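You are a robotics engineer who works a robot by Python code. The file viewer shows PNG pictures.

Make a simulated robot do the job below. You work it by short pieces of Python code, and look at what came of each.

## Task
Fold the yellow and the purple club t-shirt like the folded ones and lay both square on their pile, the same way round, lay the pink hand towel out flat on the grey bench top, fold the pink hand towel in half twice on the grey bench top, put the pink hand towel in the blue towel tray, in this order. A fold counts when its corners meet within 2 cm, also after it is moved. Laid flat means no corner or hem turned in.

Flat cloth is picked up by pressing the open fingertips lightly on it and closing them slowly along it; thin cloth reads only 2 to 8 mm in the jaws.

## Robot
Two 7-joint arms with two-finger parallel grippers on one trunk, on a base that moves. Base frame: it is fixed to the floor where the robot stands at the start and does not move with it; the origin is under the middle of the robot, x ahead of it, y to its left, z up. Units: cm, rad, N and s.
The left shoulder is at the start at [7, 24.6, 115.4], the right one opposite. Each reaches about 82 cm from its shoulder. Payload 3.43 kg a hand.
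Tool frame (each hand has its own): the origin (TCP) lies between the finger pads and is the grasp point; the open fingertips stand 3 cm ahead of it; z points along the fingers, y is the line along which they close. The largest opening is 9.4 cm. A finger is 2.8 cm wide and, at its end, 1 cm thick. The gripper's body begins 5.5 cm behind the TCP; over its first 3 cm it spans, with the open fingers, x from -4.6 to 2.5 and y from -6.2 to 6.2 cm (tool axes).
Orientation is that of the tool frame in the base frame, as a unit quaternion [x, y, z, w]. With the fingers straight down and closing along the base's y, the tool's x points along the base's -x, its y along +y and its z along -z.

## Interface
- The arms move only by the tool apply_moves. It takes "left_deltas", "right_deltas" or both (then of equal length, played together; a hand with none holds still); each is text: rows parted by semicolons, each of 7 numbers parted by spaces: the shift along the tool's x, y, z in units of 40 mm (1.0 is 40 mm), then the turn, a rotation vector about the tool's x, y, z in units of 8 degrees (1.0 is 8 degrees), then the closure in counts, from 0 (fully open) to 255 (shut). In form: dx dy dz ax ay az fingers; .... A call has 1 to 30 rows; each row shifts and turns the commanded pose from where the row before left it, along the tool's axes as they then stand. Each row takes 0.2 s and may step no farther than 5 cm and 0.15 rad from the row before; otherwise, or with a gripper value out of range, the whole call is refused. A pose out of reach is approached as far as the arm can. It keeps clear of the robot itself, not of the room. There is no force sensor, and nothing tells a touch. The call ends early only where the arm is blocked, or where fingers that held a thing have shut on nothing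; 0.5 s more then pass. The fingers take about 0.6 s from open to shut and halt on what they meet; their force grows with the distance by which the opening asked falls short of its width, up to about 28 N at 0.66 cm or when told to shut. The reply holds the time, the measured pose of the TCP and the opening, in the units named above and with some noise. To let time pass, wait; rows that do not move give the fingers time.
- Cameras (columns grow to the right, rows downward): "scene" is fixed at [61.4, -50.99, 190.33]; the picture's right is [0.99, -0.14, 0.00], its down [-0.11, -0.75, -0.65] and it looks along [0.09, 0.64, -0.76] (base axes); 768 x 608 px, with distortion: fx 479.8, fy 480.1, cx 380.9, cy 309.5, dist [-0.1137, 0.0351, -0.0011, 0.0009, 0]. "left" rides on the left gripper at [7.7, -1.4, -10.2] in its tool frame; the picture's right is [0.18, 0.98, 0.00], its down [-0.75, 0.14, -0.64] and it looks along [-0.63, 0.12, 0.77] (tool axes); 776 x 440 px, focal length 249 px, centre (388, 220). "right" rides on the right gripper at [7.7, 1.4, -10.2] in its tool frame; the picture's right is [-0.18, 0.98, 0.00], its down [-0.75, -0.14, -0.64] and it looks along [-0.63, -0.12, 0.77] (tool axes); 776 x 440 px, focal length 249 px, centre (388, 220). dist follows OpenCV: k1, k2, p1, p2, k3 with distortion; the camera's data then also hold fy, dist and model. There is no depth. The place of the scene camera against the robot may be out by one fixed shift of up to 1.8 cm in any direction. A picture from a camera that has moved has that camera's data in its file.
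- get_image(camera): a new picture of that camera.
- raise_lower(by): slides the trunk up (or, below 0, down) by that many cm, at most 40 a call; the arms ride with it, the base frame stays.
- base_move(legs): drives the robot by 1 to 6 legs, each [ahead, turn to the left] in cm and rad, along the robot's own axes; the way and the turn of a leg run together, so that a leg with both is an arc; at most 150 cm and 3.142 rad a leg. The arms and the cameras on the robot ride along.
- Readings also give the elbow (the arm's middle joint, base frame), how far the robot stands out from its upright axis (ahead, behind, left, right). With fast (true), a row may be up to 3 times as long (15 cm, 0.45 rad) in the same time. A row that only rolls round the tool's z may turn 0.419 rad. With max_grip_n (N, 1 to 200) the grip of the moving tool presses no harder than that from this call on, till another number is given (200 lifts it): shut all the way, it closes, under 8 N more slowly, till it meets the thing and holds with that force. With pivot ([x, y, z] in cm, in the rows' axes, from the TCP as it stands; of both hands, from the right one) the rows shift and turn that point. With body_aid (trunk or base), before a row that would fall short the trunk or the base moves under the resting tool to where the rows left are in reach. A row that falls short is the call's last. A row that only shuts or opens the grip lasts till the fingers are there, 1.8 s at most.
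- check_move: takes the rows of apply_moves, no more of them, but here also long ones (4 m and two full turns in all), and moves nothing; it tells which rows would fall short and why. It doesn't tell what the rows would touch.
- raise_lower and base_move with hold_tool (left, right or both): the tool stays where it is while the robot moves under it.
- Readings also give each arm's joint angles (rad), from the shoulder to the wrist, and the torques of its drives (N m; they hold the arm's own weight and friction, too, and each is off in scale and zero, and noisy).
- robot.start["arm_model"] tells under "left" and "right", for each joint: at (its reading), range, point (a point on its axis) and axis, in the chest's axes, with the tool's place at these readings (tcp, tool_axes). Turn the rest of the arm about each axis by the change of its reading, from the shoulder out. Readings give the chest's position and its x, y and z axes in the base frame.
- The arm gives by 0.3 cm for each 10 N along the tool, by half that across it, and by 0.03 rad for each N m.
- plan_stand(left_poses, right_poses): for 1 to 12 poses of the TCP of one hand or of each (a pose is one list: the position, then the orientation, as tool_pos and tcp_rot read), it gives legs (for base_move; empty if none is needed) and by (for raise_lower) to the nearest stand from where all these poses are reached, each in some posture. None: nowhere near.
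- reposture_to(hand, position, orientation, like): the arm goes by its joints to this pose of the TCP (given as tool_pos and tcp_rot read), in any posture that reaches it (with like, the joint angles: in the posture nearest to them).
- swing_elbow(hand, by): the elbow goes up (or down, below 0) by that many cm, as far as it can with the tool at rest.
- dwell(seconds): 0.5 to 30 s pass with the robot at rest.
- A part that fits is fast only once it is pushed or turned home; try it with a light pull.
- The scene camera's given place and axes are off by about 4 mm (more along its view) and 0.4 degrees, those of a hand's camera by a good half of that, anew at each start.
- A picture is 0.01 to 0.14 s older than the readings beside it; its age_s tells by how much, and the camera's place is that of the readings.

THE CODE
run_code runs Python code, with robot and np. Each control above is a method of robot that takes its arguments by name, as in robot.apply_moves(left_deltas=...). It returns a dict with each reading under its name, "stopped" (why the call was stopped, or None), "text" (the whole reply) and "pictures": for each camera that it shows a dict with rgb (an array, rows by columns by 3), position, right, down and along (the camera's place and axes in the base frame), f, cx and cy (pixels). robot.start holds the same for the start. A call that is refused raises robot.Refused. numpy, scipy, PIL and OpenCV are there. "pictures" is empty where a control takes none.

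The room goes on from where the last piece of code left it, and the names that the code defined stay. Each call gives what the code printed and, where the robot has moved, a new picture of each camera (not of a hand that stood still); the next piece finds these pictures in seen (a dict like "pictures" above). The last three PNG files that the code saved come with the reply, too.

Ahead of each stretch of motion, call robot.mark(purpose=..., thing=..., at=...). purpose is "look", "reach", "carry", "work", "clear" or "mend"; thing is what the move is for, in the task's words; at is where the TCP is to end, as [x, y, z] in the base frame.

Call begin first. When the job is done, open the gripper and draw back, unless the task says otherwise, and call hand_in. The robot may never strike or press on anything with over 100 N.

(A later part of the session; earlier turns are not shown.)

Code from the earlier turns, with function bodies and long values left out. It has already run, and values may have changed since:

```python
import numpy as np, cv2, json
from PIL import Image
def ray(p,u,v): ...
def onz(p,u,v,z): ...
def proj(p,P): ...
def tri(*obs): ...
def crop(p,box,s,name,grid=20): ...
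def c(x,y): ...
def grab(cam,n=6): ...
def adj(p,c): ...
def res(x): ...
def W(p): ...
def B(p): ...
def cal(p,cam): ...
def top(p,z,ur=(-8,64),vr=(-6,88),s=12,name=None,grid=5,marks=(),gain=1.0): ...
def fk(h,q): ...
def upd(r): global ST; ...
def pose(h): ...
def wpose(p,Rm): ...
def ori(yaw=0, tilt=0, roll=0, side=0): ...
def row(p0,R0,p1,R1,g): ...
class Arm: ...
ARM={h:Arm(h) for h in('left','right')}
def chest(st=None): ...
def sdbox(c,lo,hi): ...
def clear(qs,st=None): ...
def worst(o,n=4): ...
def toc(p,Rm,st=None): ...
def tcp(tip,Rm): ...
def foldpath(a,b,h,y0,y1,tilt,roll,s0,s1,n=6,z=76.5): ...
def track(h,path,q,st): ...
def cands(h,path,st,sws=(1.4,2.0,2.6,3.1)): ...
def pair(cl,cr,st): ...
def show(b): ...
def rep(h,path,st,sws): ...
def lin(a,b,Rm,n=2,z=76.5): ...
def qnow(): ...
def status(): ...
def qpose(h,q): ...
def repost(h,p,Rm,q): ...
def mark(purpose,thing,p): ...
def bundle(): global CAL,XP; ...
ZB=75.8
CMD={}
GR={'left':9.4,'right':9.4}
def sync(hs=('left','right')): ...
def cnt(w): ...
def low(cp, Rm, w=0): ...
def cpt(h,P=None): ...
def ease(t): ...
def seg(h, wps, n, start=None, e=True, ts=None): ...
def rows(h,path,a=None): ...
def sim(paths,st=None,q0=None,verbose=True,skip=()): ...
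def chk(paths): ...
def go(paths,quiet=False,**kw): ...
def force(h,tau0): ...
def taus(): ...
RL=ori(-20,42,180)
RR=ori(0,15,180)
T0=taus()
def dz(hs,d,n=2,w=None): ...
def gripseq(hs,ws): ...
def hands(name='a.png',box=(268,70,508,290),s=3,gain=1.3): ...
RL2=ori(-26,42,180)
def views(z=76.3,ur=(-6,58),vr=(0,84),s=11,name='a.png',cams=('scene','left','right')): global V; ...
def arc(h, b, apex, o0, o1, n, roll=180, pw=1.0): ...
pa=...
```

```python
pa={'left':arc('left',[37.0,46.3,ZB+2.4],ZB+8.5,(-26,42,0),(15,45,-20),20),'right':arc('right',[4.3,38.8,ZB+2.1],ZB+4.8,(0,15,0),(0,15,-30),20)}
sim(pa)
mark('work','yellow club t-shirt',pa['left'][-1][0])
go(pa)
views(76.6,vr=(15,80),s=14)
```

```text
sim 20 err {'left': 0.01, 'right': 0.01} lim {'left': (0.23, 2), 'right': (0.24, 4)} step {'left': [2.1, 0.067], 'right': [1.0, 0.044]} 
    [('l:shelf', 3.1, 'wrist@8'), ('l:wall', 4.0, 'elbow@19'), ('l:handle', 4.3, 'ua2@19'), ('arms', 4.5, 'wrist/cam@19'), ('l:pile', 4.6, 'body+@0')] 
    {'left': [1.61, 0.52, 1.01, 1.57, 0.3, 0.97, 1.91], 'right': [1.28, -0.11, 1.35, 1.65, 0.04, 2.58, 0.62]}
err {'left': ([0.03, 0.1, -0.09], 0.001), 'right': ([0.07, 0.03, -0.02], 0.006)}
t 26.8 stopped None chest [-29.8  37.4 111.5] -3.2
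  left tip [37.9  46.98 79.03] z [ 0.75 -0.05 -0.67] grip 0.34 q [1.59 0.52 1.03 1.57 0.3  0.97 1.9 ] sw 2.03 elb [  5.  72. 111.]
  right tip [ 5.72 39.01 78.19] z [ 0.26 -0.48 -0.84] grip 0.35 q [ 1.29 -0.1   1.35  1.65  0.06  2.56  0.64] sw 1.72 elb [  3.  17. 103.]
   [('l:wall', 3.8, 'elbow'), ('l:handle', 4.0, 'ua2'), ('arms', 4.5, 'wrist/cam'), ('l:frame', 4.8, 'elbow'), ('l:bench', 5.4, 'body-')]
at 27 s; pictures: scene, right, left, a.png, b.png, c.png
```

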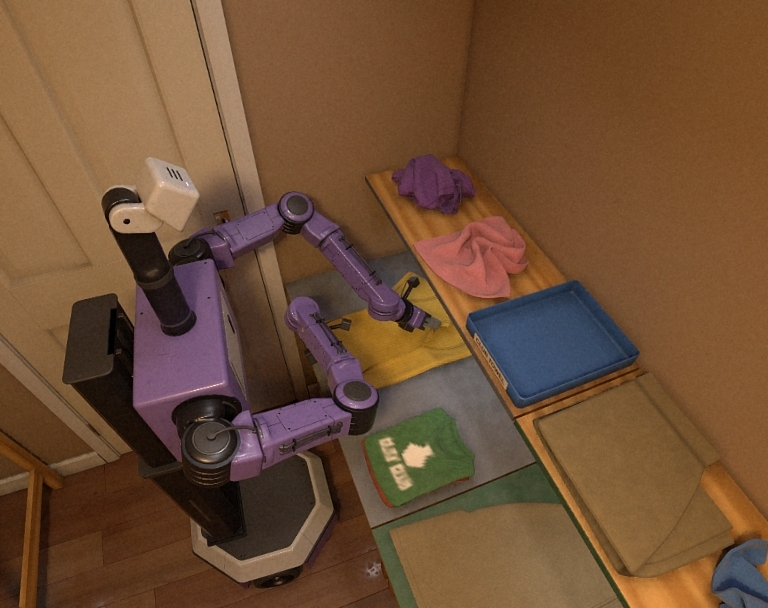

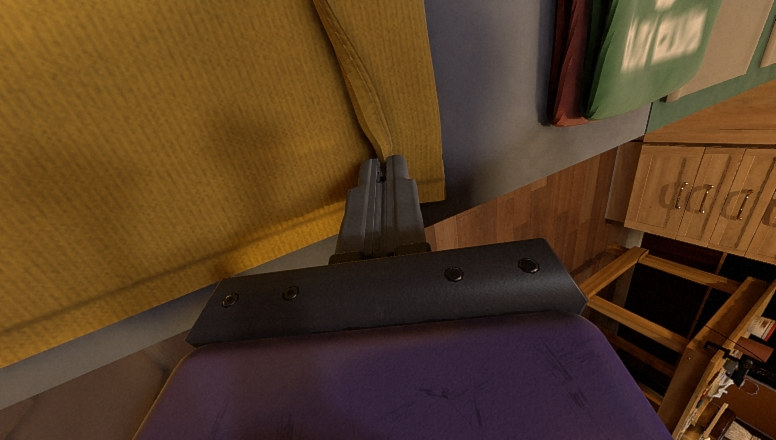

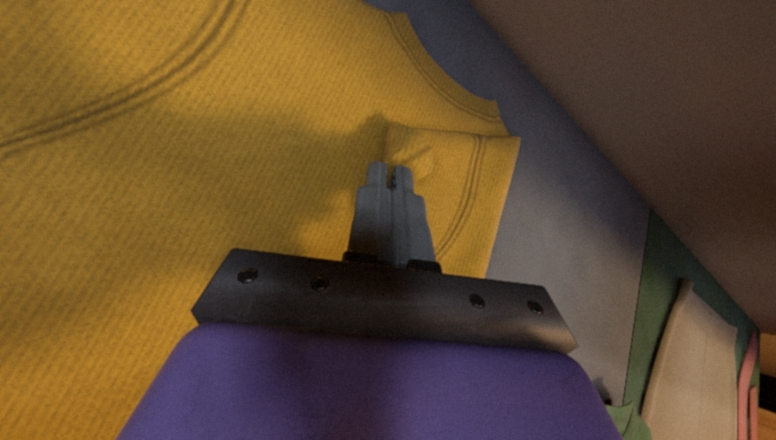

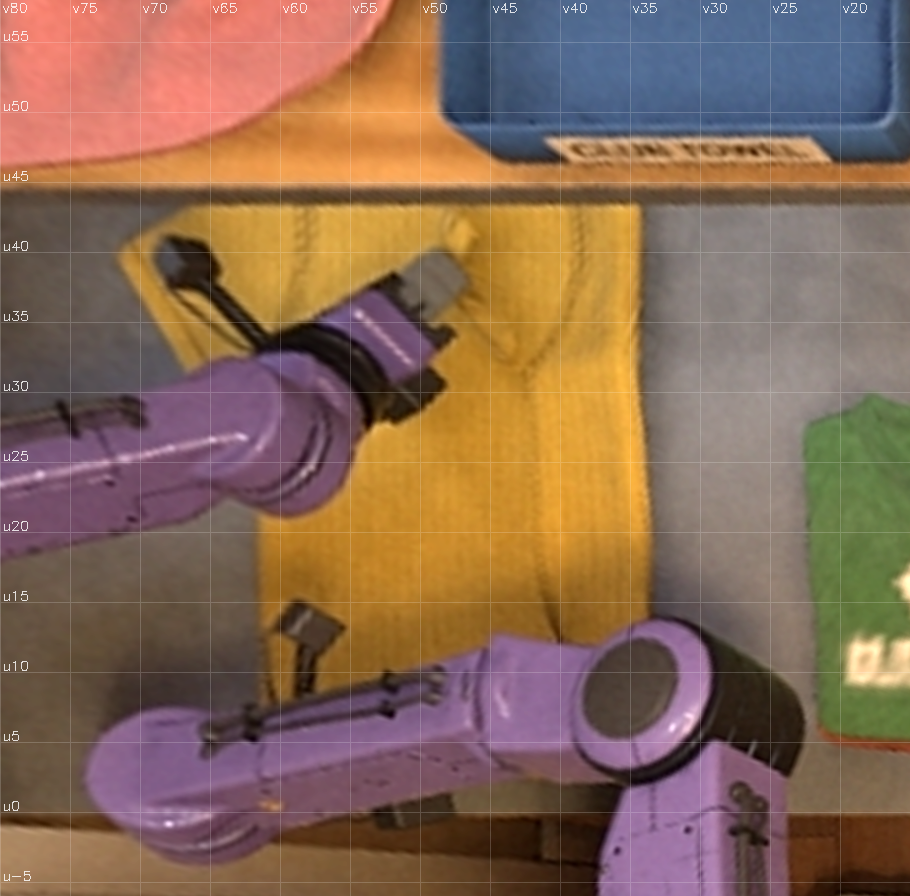

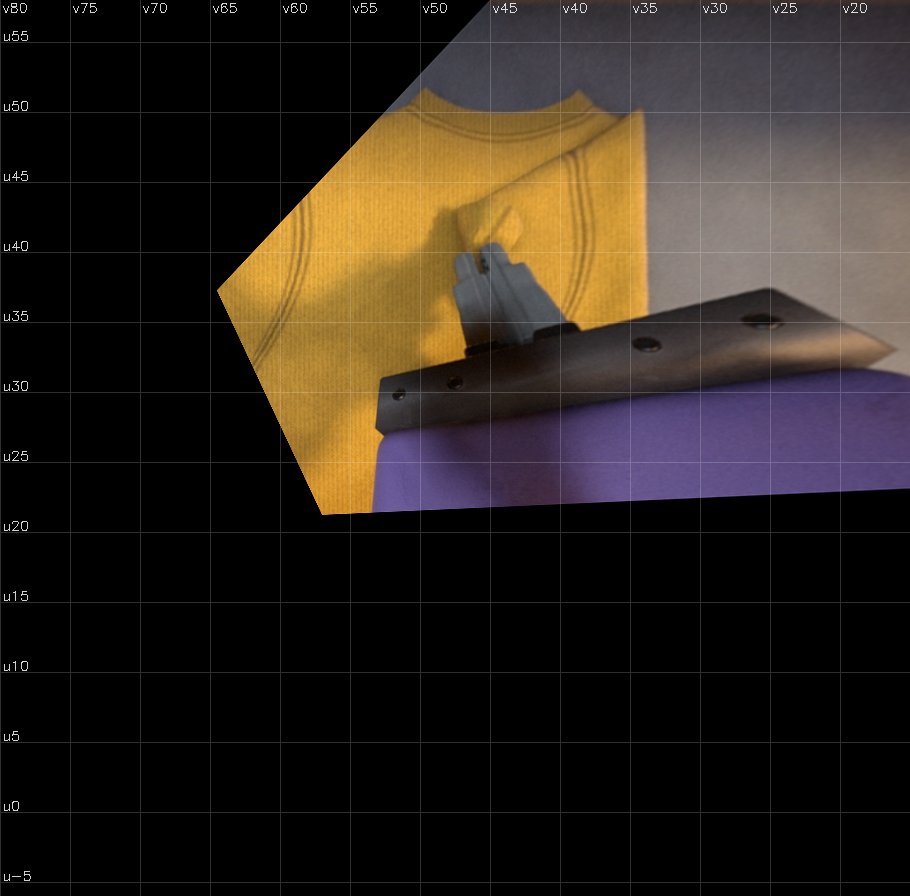

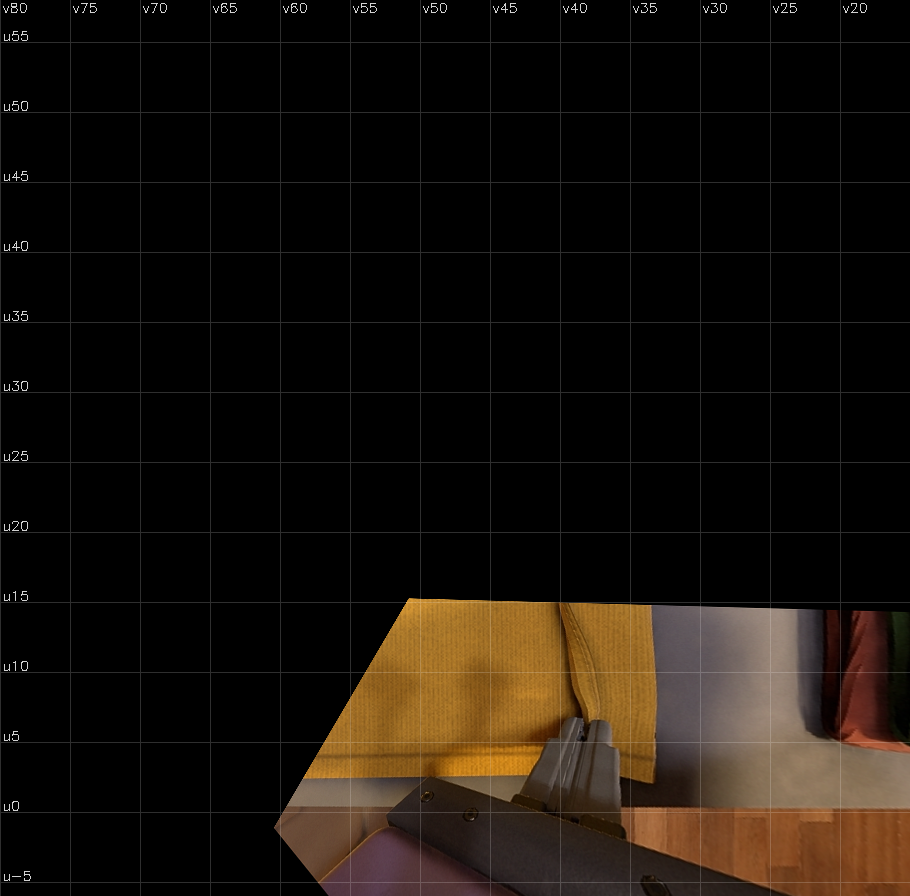

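```python
mark('work','yellow club t-shirt',CMD['left'][0])
r=upd(robot.swing_elbow(hand='left',by=10)); status(); print(pose('left')[0]-CMD['left'][0])
def wp(cp,yaw,tilt,side,w,roll=180):
    Rm=ori(yaw,tilt,roll,side); return (low(cp,Rm),Rm,w)
pl=seg('left',[wp([37,47.3,ZB+2.6],15,40,-33,0)],4); pr=seg('right',[wp([4.3,39.8,ZB+2.2],0,15,-40,0)],4)
pl+=seg('left',[wp([37,48.6,ZB+2.6],15,40,-33,2.0),wp([37,53,ZB+2.8],15,40,-33,2.4),wp([36.5,56,ZB+6],15,42,-20,3.5)],12,start=pl[-1],ts=[0,.3,.7,1],e=False)
pr+=seg('right',[wp([4.3,41,ZB+2.3],0,15,-40,2.0),wp([4.3,44.5,ZB+2.6],0,15,-36,2.4),wp([4.3,47,ZB+6],0,18,-18,3.5)],12,start=pr[-1],ts=[0,.3,.7,1],e=False)
pa={'left':pl,'right':pr}; sim(pa); chk(pa)
```

```text
t 28.5 stopped None chest [-29.9  37.3 111.4] -3.2
  left tip [37.92 46.88 79.11] z [ 0.75 -0.05 -0.66] grip 0.34 q [1.99 0.05 0.36 1.57 0.47 0.61 2.69] sw 2.83 elb [  6.  61. 121.]
  right tip [ 5.73 38.98 78.19] z [ 0.26 -0.49 -0.84] grip 0.35 q [ 1.29 -0.11  1.35  1.64  0.05  2.57  0.62] sw 1.72 elb [  3.  17. 103.]
   [('arms', 4.4, 'wrist/cam'), ('l:bench', 5.5, 'body-'), ('r:bench', 6.5, 'body-'), ('l:shelf', 8.0, 'fa2'), ('l:handle', 8.2, 'sh')]
[ 0.05317746 -0.01605753 -0.02363731]
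sim 16 err {'left': 0, 'right': 0.01} lim {'left': (0.13, 7), 'right': (0.01, 2)} step {'left': [1.5, 0.076], 'right': [1.5, 0.088]} 
    [('l:wall', 3.1, 'elbow@11'), ('l:frame', 3.5, 'elbow@11'), ('arms', 4.7, 'wrist/cam@0'), ('l:bench', 4.8, 'body-@6'), ('r:bench', 5.1, 'body-@3')] 
    {'left': [2.16, 0.28, 0.24, 1.72, 0.33, 0.42, 2.77], 'right': [1.26, -0.23, 1.5, 1.58, 0.02, 2.5, 0.68]}
check: every row is in reach
at 29 s; pictures: scene
```

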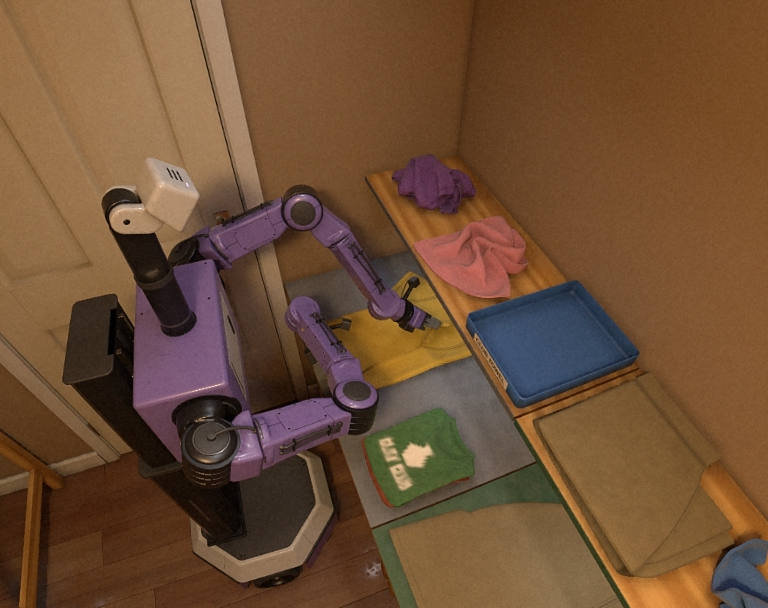

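```python
pl=seg('left',[wp([37,47.3,ZB+2.5],15,40,-30,0)],4); pr=seg('right',[wp([4.3,39.8,ZB+2.1],0,15,-38,0)],4)
pl+=seg('left',[wp([37,48.6,ZB+2.5],15,40,-30,2.2)],4,start=pl[-1],e=False)
pr+=seg('right',[wp([4.3,41,ZB+2.2],0,15,-36,2.2)],4,start=pr[-1],e=False)
pa={'left':pl,'right':pr}; sim(pa)
mark('clear','yellow club t-shirt',pa['left'][-1][0])
go(pa); hands()
```

```text
sim 8 err {'left': 0, 'right': 0} lim {'left': (0.18, 7), 'right': (0.13, 2)} step {'left': [0.5, 0.061], 'right': [0.4, 0.043]} 
    [('arms', 4.7, 'wrist/cam@0'), ('l:bench', 5.1, 'body-@7'), ('r:bench', 5.3, 'body-@3'), ('l:wall', 7.8, 'elbow@7'), ('l:shelf', 7.9, 'fa2@1')] 
    {'left': [1.94, 0.34, 0.47, 1.61, 0.19, 0.49, 2.82], 'right': [1.33, -0.27, 1.28, 1.46, 0.09, 2.62, 0.55]}
err {'left': ([0.06, 0.07, -0.04], 0.003), 'right': ([0.06, 0.0, -0.01], 0.007)}
t 30.6 stopped None chest [-29.9  37.4 111.4] -3.2
  left tip [37.98 49.38 79.04] z [ 0.72 -0.2  -0.66] grip 2.18 q [1.89 0.43 0.57 1.61 0.26 0.53 2.62] sw 2.44 elb [  6.  71. 118.]
  right tip [ 5.69 41.21 78.29] z [ 0.25 -0.57 -0.78] grip 2.23 q [ 1.33 -0.27  1.28  1.46  0.1   2.62  0.55] sw 1.82 elb [  2.  21. 104.]
   [('l:bench', 5.0, 'body-'), ('l:wall', 5.5, 'elbow'), ('r:bench', 5.7, 'body-'), ('arms', 5.8, 'wrist/cam'), ('l:frame', 6.1, 'elbow')]
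at 31 s; pictures: scene, right, left, a.png
```

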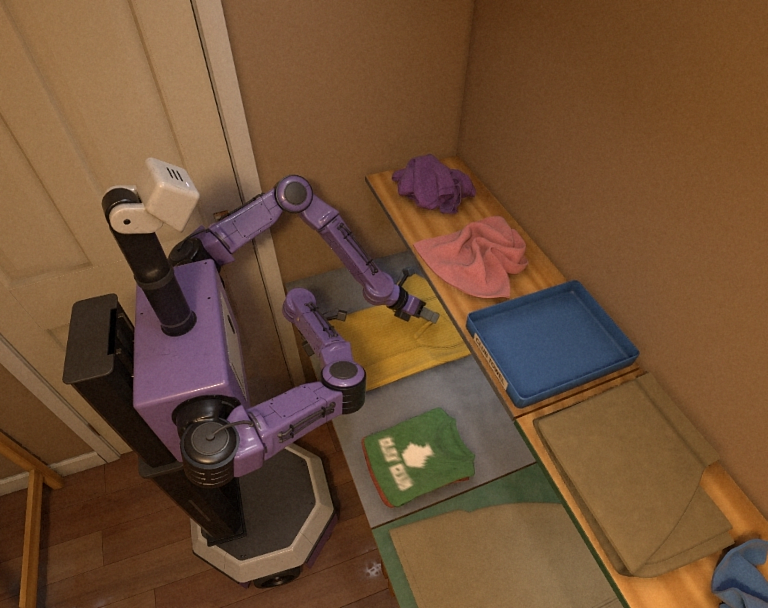

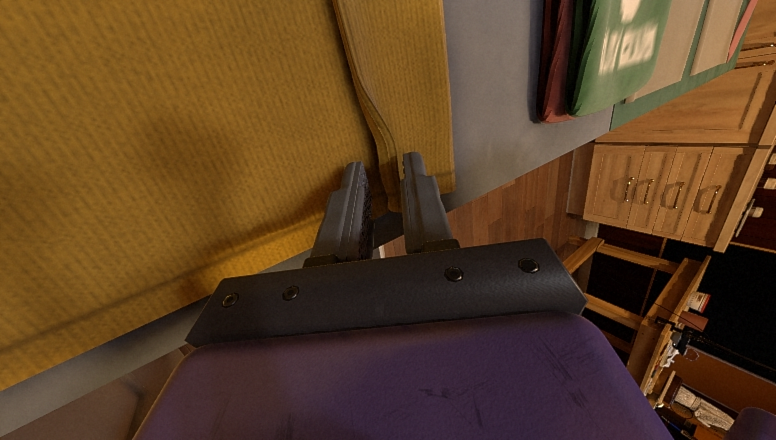

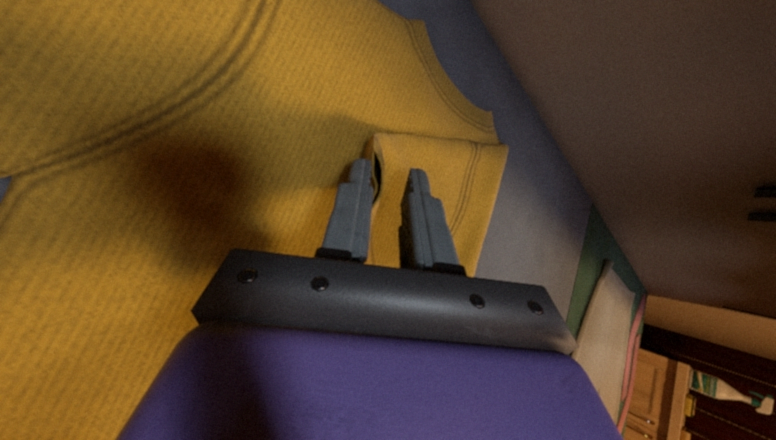

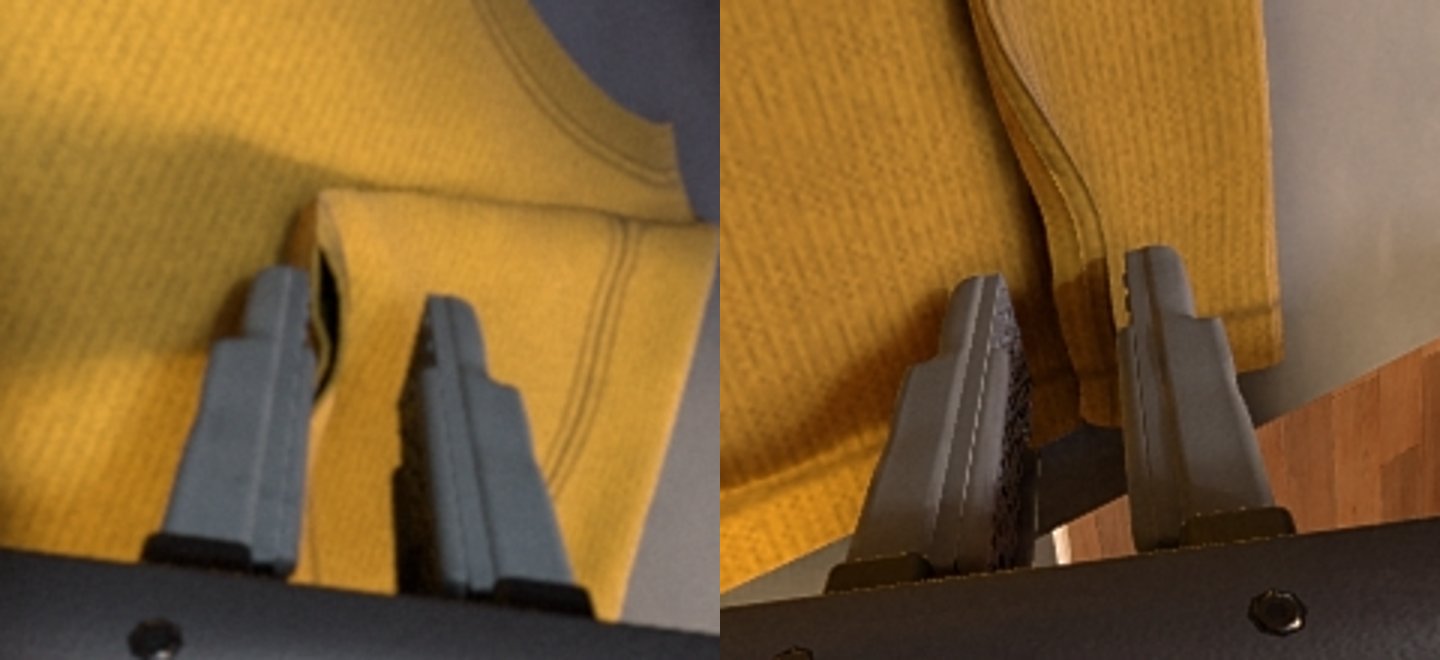

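```python
V={k:cal(grab(k,4),k) for k in('right','left')}
top(V['right'],77.2,(-2,18),(28,52),40,'a.png',grid=2,gain=1.6); top(V['left'],77.2,(30,54),(30,58),32,'b.png',grid=2,gain=1.4)
print(B(V['right']['position']),B(V['left']['position']))
```

```text
[ 9.82761632 48.58441437 91.16931319] [33.25462736 57.1818743  91.55779645]
at 31 s; pictures: a.png, b.png
```

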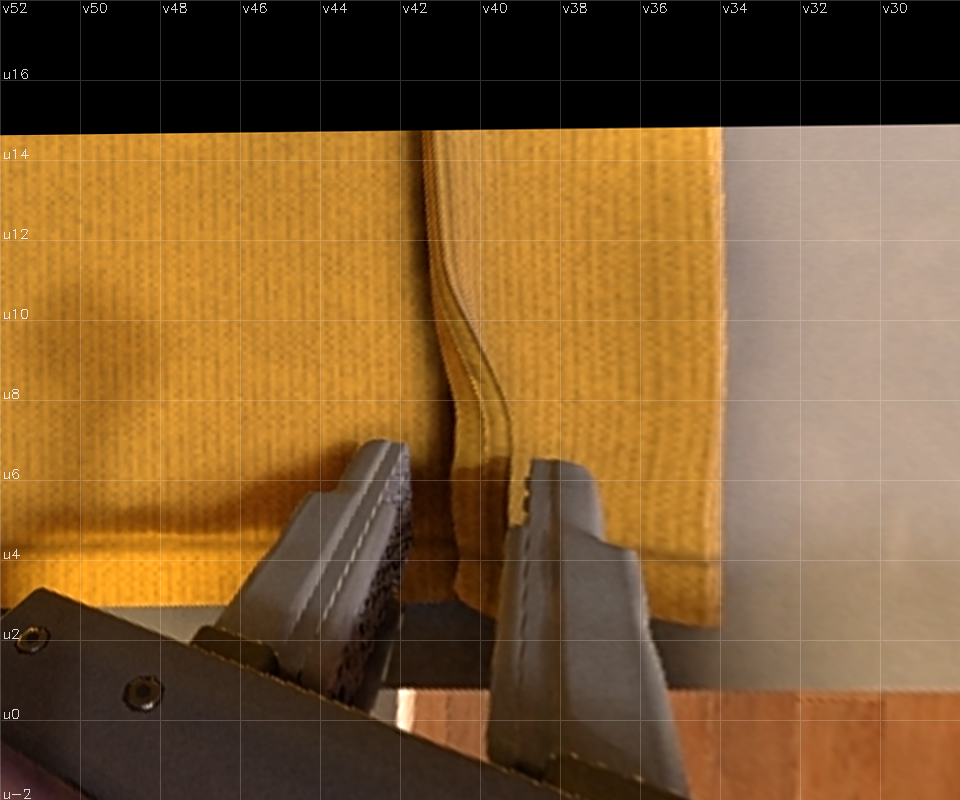

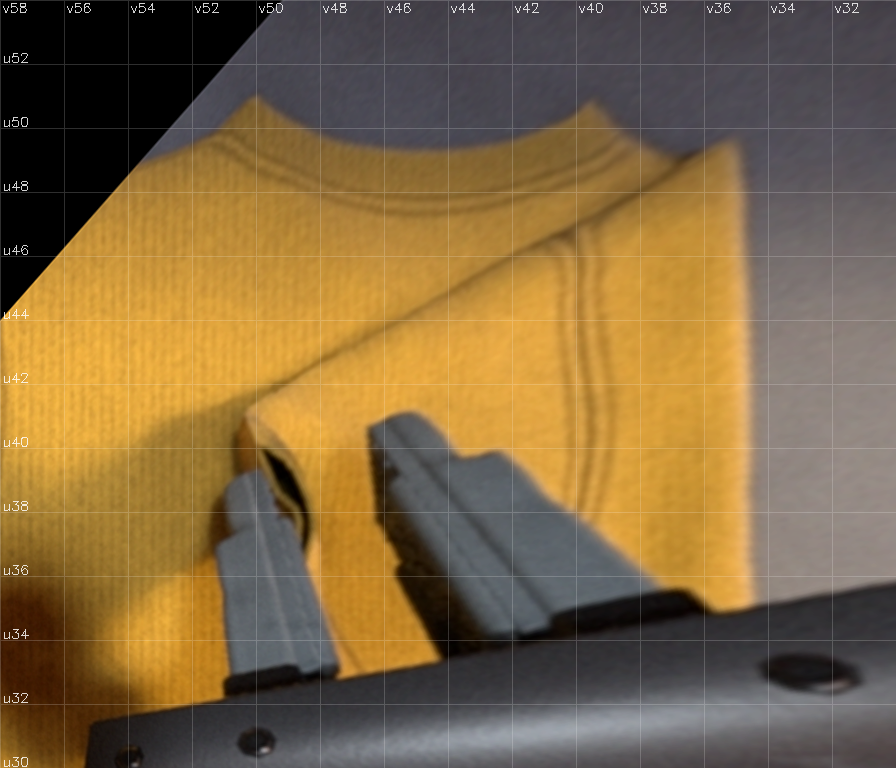

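```python
pr=seg('right',[wp([4.0,39.7,ZB+1.75],0,10,-8,2.2),wp([4.0,41.5,ZB+1.3],0,10,0,2.2),wp([4.0,45.8,ZB+1.2],0,10,0,2.2),wp([4.0,48.5,ZB+5],0,15,3,3.2)],15,ts=[0,.3,.45,.75,1],e=False)
pl=seg('left',[wp([37,50.5,ZB+2.2],15,42,-15,2.2),wp([37,52,ZB+1.9],15,42,-8,2.2),wp([37,55.5,ZB+1.8],15,42,-3,2.2),wp([36.5,58,ZB+5],17,44,0,3.2)],15,ts=[0,.3,.45,.75,1],e=False)
pa={'left':pl,'right':pr}; sim(pa); chk(pa)
mark('work','yellow club t-shirt',pa['right'][-1][0])
go(pa); views(76.8,vr=(15,80),s=14)
```

```text
sim 15 err {'left': 0.01, 'right': 0.01} lim {'left': (0.43, 7), 'right': (0.26, 2)} step {'left': [1.4, 0.059], 'right': [1.6, 0.11]} 
    [('l:bench', 5.4, 'body-@0'), ('l:shelf', 5.6, 'fa3@14'), ('arms', 6.4, 'wrist/cam@0'), ('r:bench', 6.5, 'body-@0'), ('l:wall', 7.0, 'elbow@0')] 
    {'left': [2.14, 0.05, 0.18, 1.64, 0.92, 0.56, 2.17], 'right': [0.99, -0.02, 1.69, 1.81, -0.04, 2.22, 0.82]}
check: every row is in reach
err {'left': ([0.05, 0.08, -0.07], 0.002), 'right': ([0.04, 0.05, -0.05], 0.003)}
t 34.4 stopped None chest [-29.9  37.4 111.5] -3.2
  left tip [37.51 58.38 81.7 ] z [ 0.66  0.2  -0.72] grip 3.29 q [2.14 0.05 0.18 1.63 0.92 0.56 2.16] sw 2.98 elb [  4.  61. 125.]
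  right tip [ 5.39 48.53 81.12] z [ 0.26  0.05 -0.96] grip 3.28 q [ 0.99 -0.02  1.69  1.81 -0.04  2.23  0.82] sw 1.26 elb [ 0. 15. 96.]
   [('l:shelf', 5.6, 'fa3'), ('arms', 7.8, 'wrist/cam'), ('l:handle', 8.1, 'sh'), ('l:bench', 9.8, 'body+'), ('r:pile', 10.8, 'elbow')]
at 34 s; pictures: scene, right, left, a.png, b.png, c.png
```

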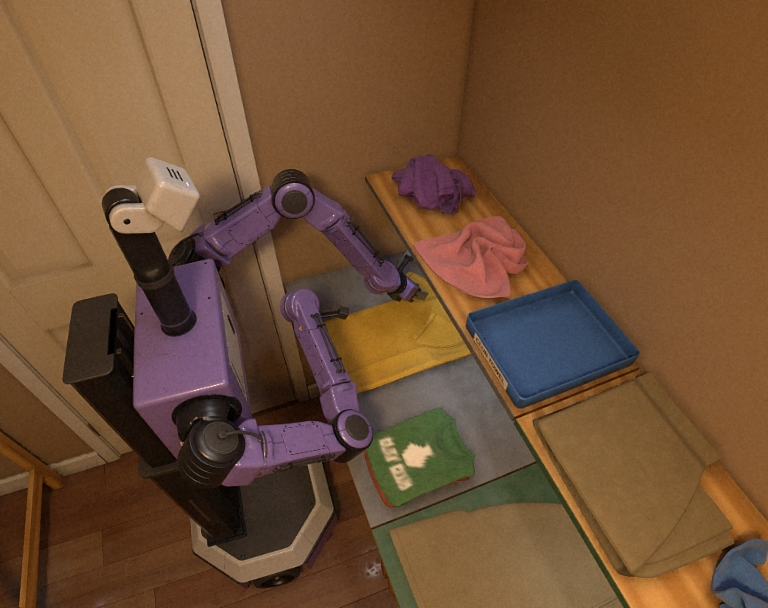

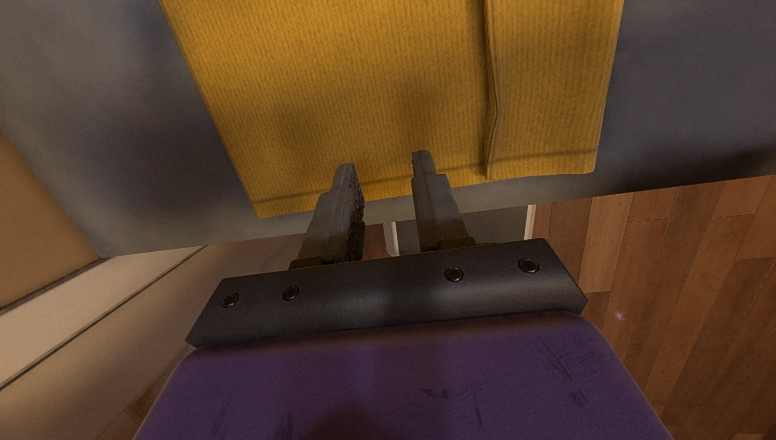

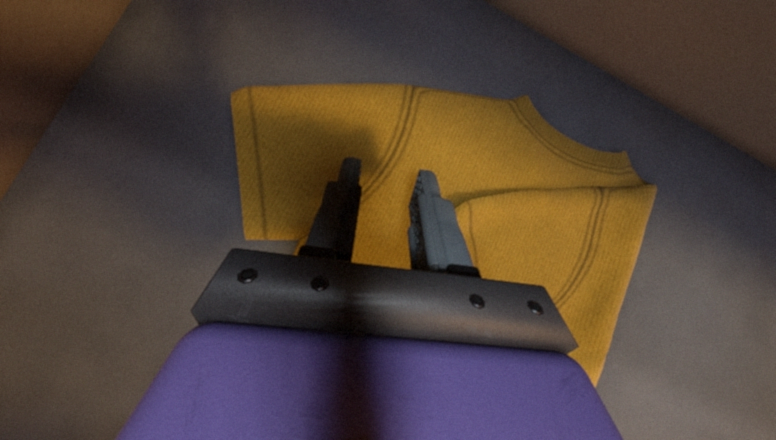

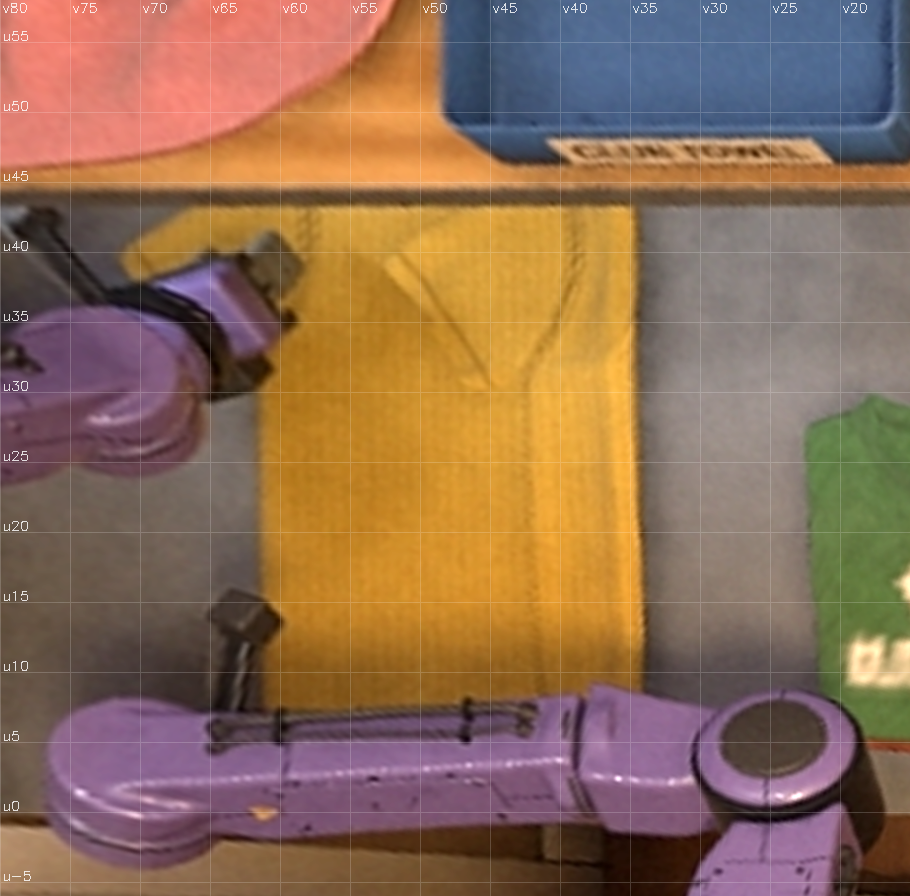

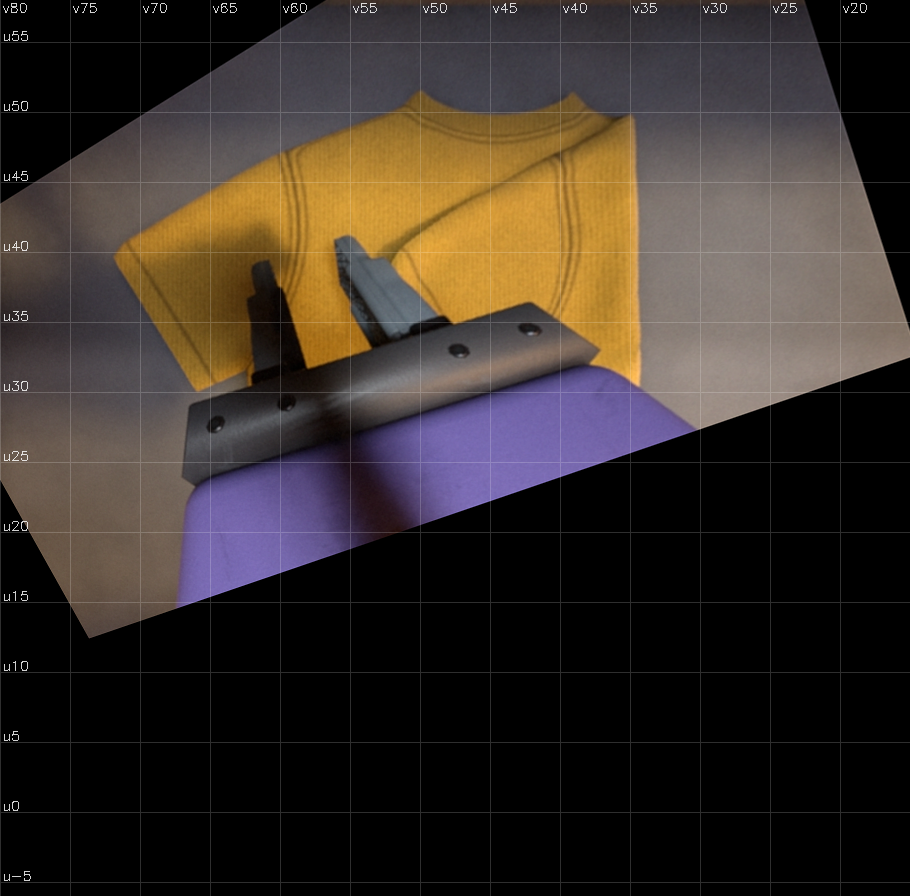

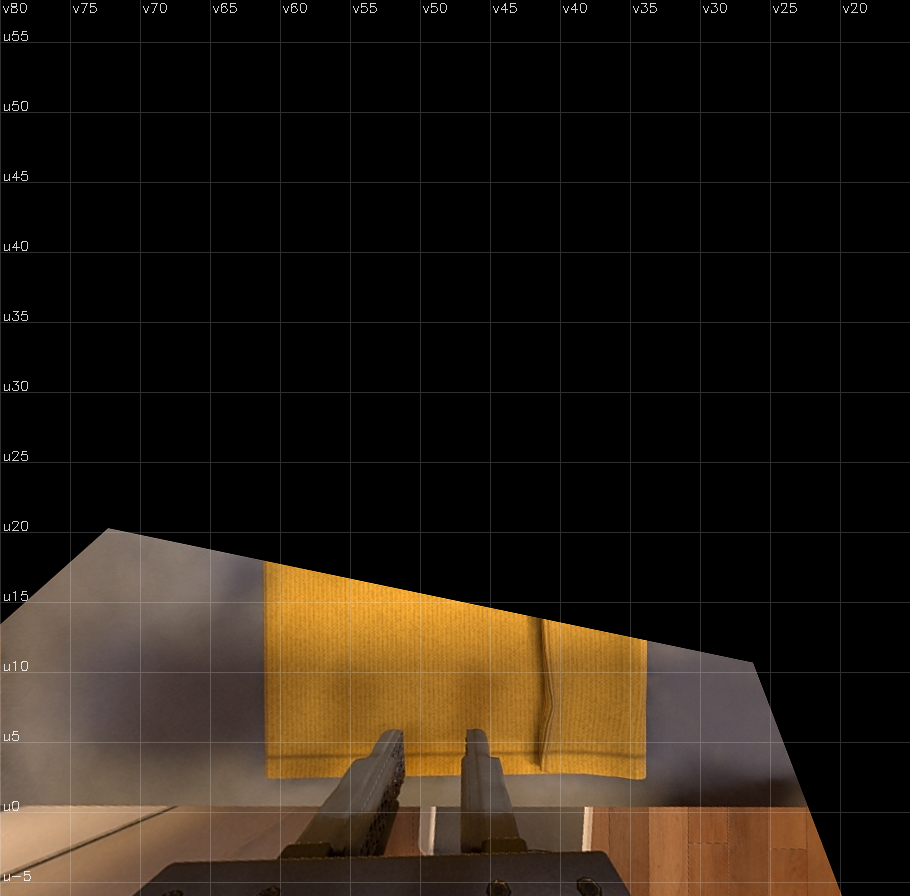

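```python
pl=seg('left',[wp([36.4,66,ZB+4],19,42,0,4.2),wp([36.35,68.4,ZB+1.5],20,42,0,4.2),wp([36.35,68.4,ZB],20,42,0,4.2)],11,ts=[0,.45,.75,1])
pr=seg('right',[wp([4.0,57.5,ZB+4],0,15,0,4.2),wp([3.8,60.1,ZB+1.5],0,15,0,4.2),wp([3.8,60.1,ZB],0,15,0,4.2)],11,ts=[0,.45,.75,1])
pa={'left':pl,'right':pr}; q1=sim(pa); chk(pa)
```

```text
sim 11 err {'left': 0, 'right': 3.4} lim {'left': (0.47, 2), 'right': (0.0, 2)} step {'left': [1.9, 0.013], 'right': [2.1, 0.014]} 
    [('l:bench', 5.0, 'body+@10'), ('l:shelf', 5.5, 'fa3@3'), ('r:bench', 5.8, 'body-@10'), ('arms', 7.5, 'wrist/cam@3'), ('r:chest', 7.7, 'elbow@10')] 
    {'left': [2.02, 0.27, 0.12, 1.56, 0.7, 0.49, 2.24], 'right': [0.83, -0.4, 1.69, 1.21, -0.18, 2.14, 0.8]}
check: right hand would fall short: row 6, 7, 8, 9, 10 (row 6: the arm would meet the robot's body; short by 0.8 cm and 0.0 rad; no clear posture reaches the last pose from here; it does with the tool turned by [0.244, 0.052, 0.07] rad about the base axes; with body_aid the robot looks for a place from which the rows are in reach)
at 34 s; pictures: scene
```

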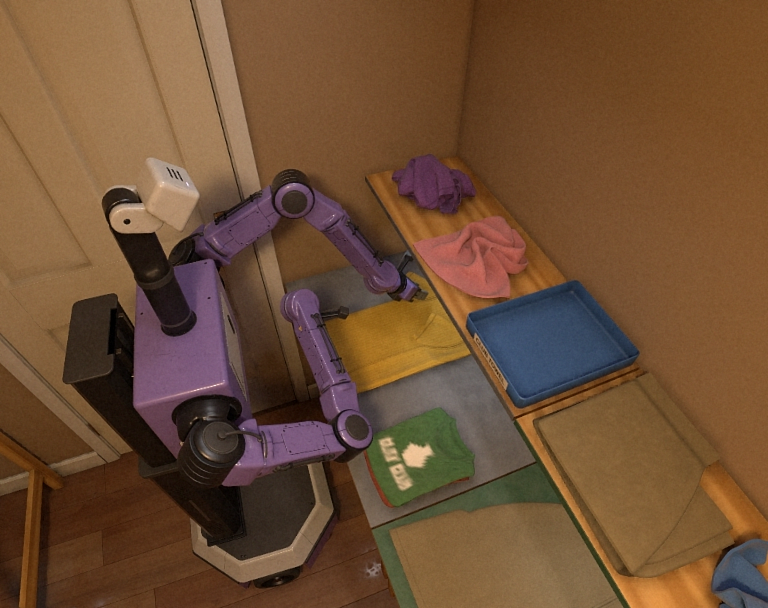

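```python
def stnow(): 
    c0,Rc=chest(); return (c0[0],c0[1],np.degrees(np.arctan2(Rc[1,0],Rc[0,0])),c0[2])
def carried(st):
    c1,R1=chest(st); out={}
    for h in ARM:
        p,Rm=toc(*CMD[h]); out[h]=(c1+R1@p,R1@Rm,GR[h])
    return out
for dth in(9,12):
    st=list(stnow()); st[2]+=dth; c_=carried(st); print({h:cpt(h,c_[h][:2]).round(1) for h in c_},worst(clear(qnow(),st)))
    pl=seg('left',[wp([36.35,68.4,ZB+1.5],20,42,0,4.2),wp([36.35,68.4,ZB],20,42,0,4.2)],8,start=c_['left'])
    pr=seg('right',[wp([3.8,60.1,ZB+1.5],4,15,0,4.2),wp([3.8,60.1,ZB],4,15,0,4.2)],8,start=c_['right'])
    pl+=seg('left',[wp([36.3,55,ZB+8],0,44,10,0),wp([36.3,42,ZB+2.4],-15,44,25,0),wp([36.3,34,ZB+2.4],-15,44,0,0)],14,start=pl[-1])
    pr+=seg('right',[wp([3.8,55,ZB+4.8],0,15,15,0),wp([3.8,49,ZB+2.2],0,15,30,0),wp([3.8,43,ZB+2.2],0,15,0,0)],14,start=pr[-1])
    sim({'left':pl,'right':pr},st,qnow())
```

```text
{'left': array([32.5, 68.1, 80.8]), 'right': array([ 1.8, 53.7, 80.8])} [('l:handle', 7.2, 'sh'), ('arms', 7.8, 'wrist/cam'), ('l:shelf', 8.2, 'wrist'), ('l:frame', 8.2, 'elbow')]
sim 22 err {'left': 0.01, 'right': 0} lim {'left': (0.0, 2), 'right': (0.13, 2)} step {'left': [4.2, 0.14], 'right': [2.5, 0.129]} 
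    [('arms', 3.9, 'fa3/cam@17'), ('l:shelf', 4.6, 'wrist@12'), ('l:bench', 5.0, 'body-@7'), ('r:pile', 5.2, 'elbow@14'), ('r:bench', 6.5, 'elbow@15')] 
    {'left': [1.8, -0.29, 0.57, 1.09, 1.18, 0.46, 1.44], 'right': [0.92, 0.31, 1.7, 2.06, -0.11, 2.28, 0.86]}
{'left': array([30.8, 71.4, 80.8]), 'right': array([ 0.9, 55.3, 80.8])} [('l:frame', 6.5, 'elbow'), ('l:handle', 7.0, 'sh'), ('arms', 7.8, 'wrist/cam'), ('l:wall', 8.2, 'f-')]
sim 22 err {'left': 0, 'right': 0} lim {'left': (0.0, 2), 'right': (0.19, 2)} step {'left': [4.2, 0.14], 'right': [2.5, 0.129]} 
    [('arms', 3.7, 'fa3/cam@17'), ('l:shelf', 4.6, 'wrist@12'), ('r:pile', 4.7, 'elbow@14'), ('l:bench', 5.0, 'body-@7'), ('r:bench', 6.3, 'elbow@15')] 
    {'left': [1.73, -0.31, 0.66, 1.0, 1.2, 0.51, 1.26], 'right': [0.91, 0.36, 1.71, 2.1, -0.13, 2.3, 0.89]}
at 34 s; pictures: none, as the robot has not moved
```

```python
mark('reach','yellow club t-shirt',[37,68.8,78.5])
upd(robot.base_move(legs=[[0,np.radians(9)]])); sync(); status()
pl=seg('left',[wp([36.35,68.4,ZB+1.8],20,42,0,4.2),wp([36.35,68.4,ZB],20,42,0,4.2)],9,ts=[0,.65,1])
pr=seg('right',[wp([3.8,60.1,ZB+1.8],3,15,0,4.2),wp([3.8,60.1,ZB],3,15,0,4.2)],9,ts=[0,.65,1])
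pa={'left':pl,'right':pr}; q1=sim(pa)
r=robot.check_move(**{h+'_deltas':';'.join(rows(h,pa[h])) for h in pa}); print(r['text'])
if 'every row' in r['text']: go(pa); print({h:cpt(h).round(2) for h in ARM})
```

```text
t 35.8 stopped None chest [-29.9  37.4 111.4] 5.7
  left tip [33.4  68.53 81.73] z [ 0.62  0.3  -0.72] grip 3.29 q [2.14 0.05 0.19 1.64 0.92 0.56 2.16] sw 2.98 elb [  0.  66. 125.]
  right tip [ 3.18 53.8  81.09] z [ 0.25  0.09 -0.96] grip 3.28 q [ 0.99 -0.02  1.69  1.81 -0.04  2.22  0.82] sw 1.26 elb [ 3. 19. 96.]
   [('l:handle', 7.1, 'sh'), ('arms', 7.8, 'wrist/cam'), ('l:shelf', 8.2, 'wrist'), ('l:frame', 8.2, 'elbow'), ('l:bench', 9.7, 'body-')]
sim 9 err {'left': 0.01, 'right': 0.01} lim {'left': (0.45, 2), 'right': (0.13, 2)} step {'left': [1.2, 0.025], 'right': [1.8, 0.026]} 
    [('l:bench', 5.0, 'body+@8'), ('arms', 7.0, 'fa3/cam@3'), ('l:shelf', 7.1, 'fa3@3'), ('l:handle', 7.1, 'sh@0'), ('r:bench', 7.3, 'body+@8')] 
    {'left': [1.94, 0.06, 0.18, 1.37, 0.98, 0.41, 2.05], 'right': [0.92, -0.28, 1.68, 1.36, -0.09, 2.09, 0.86]}
every row is in reach
err {'left': ([-0.01, -0.06, 0.38], 0.008), 'right': ([-0.04, -0.06, 0.33], 0.005)}
t 37.8 stopped None chest [-30.   37.3 111.5] 5.7
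  left tip [37.32 68.72 77.13] z [ 0.63  0.24 -0.74] grip 4.07 q [1.94 0.07 0.19 1.37 0.98 0.42 2.03] sw 2.95 elb [  2.  67. 119.]
  right tip [ 5.11 60.12 76.49] z [ 0.26  0.02 -0.97] grip 4.06 q [ 0.93 -0.27  1.67  1.36 -0.07  2.09  0.87] sw 1.2 elb [ 0. 26. 96.]
   [('l:bench', 5.4, 'body+'), ('arms', 7.2, 'fa3/cam'), ('l:handle', 7.3, 'sh'), ('r:bench', 7.7, 'body+'), ('l:frame', 8.1, 'elbow')]
{'left': array([36.35, 68.36, 76.19]), 'right': array([ 3.76, 60.06, 76.13])}
at 38 s; pictures: scene, right, left
```

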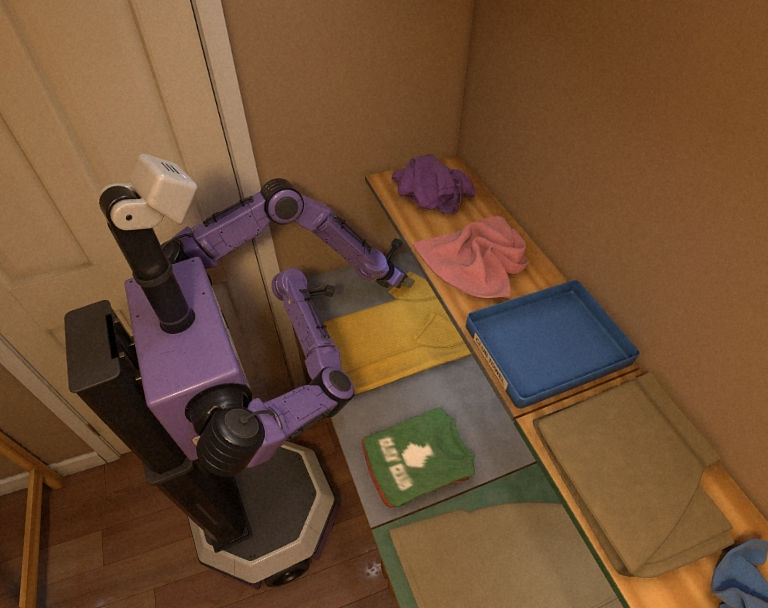

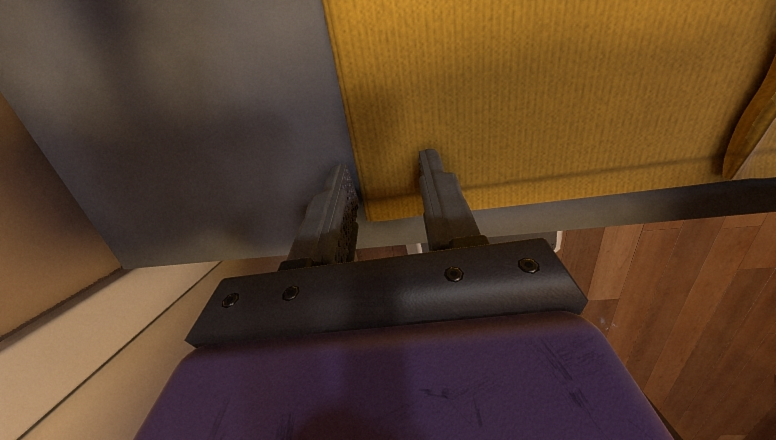

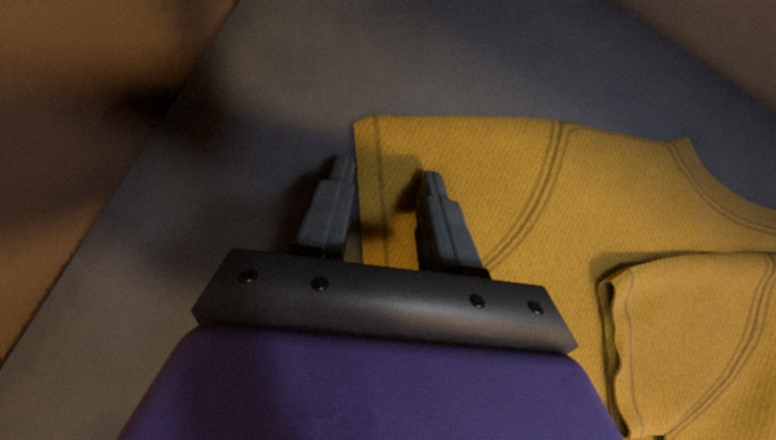

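```python
go(gripseq(ARM,[3.6,3.0,2.4,1.8,1.2,0.6,0]))
views(76.5,vr=(15,80),s=14)
```

```text
err {'left': ([-0.01, -0.16, 0.37], 0.005), 'right': ([-0.09, -0.1, 0.32], 0.001)}
t 45.9 stopped None chest [-30.   37.2 111.5] 5.7
  left tip [37.33 68.6  77.12] z [ 0.63  0.23 -0.74] grip 0.6 q [1.94 0.08 0.19 1.37 0.97 0.42 2.03] sw 2.95 elb [  2.  67. 119.]
  right tip [ 5.06 60.07 76.48] z [ 0.26  0.01 -0.97] grip 0.34 q [ 0.93 -0.28  1.67  1.36 -0.07  2.09  0.86] sw 1.2 elb [ 0. 26. 96.]
   [('l:bench', 5.4, 'body+'), ('arms', 7.2, 'fa3/cam'), ('l:handle', 7.3, 'sh'), ('r:bench', 7.6, 'body-'), ('l:frame', 8.0, 'elbow')]
at 46 s; pictures: scene, right, left, a.png, b.png, c.png
```

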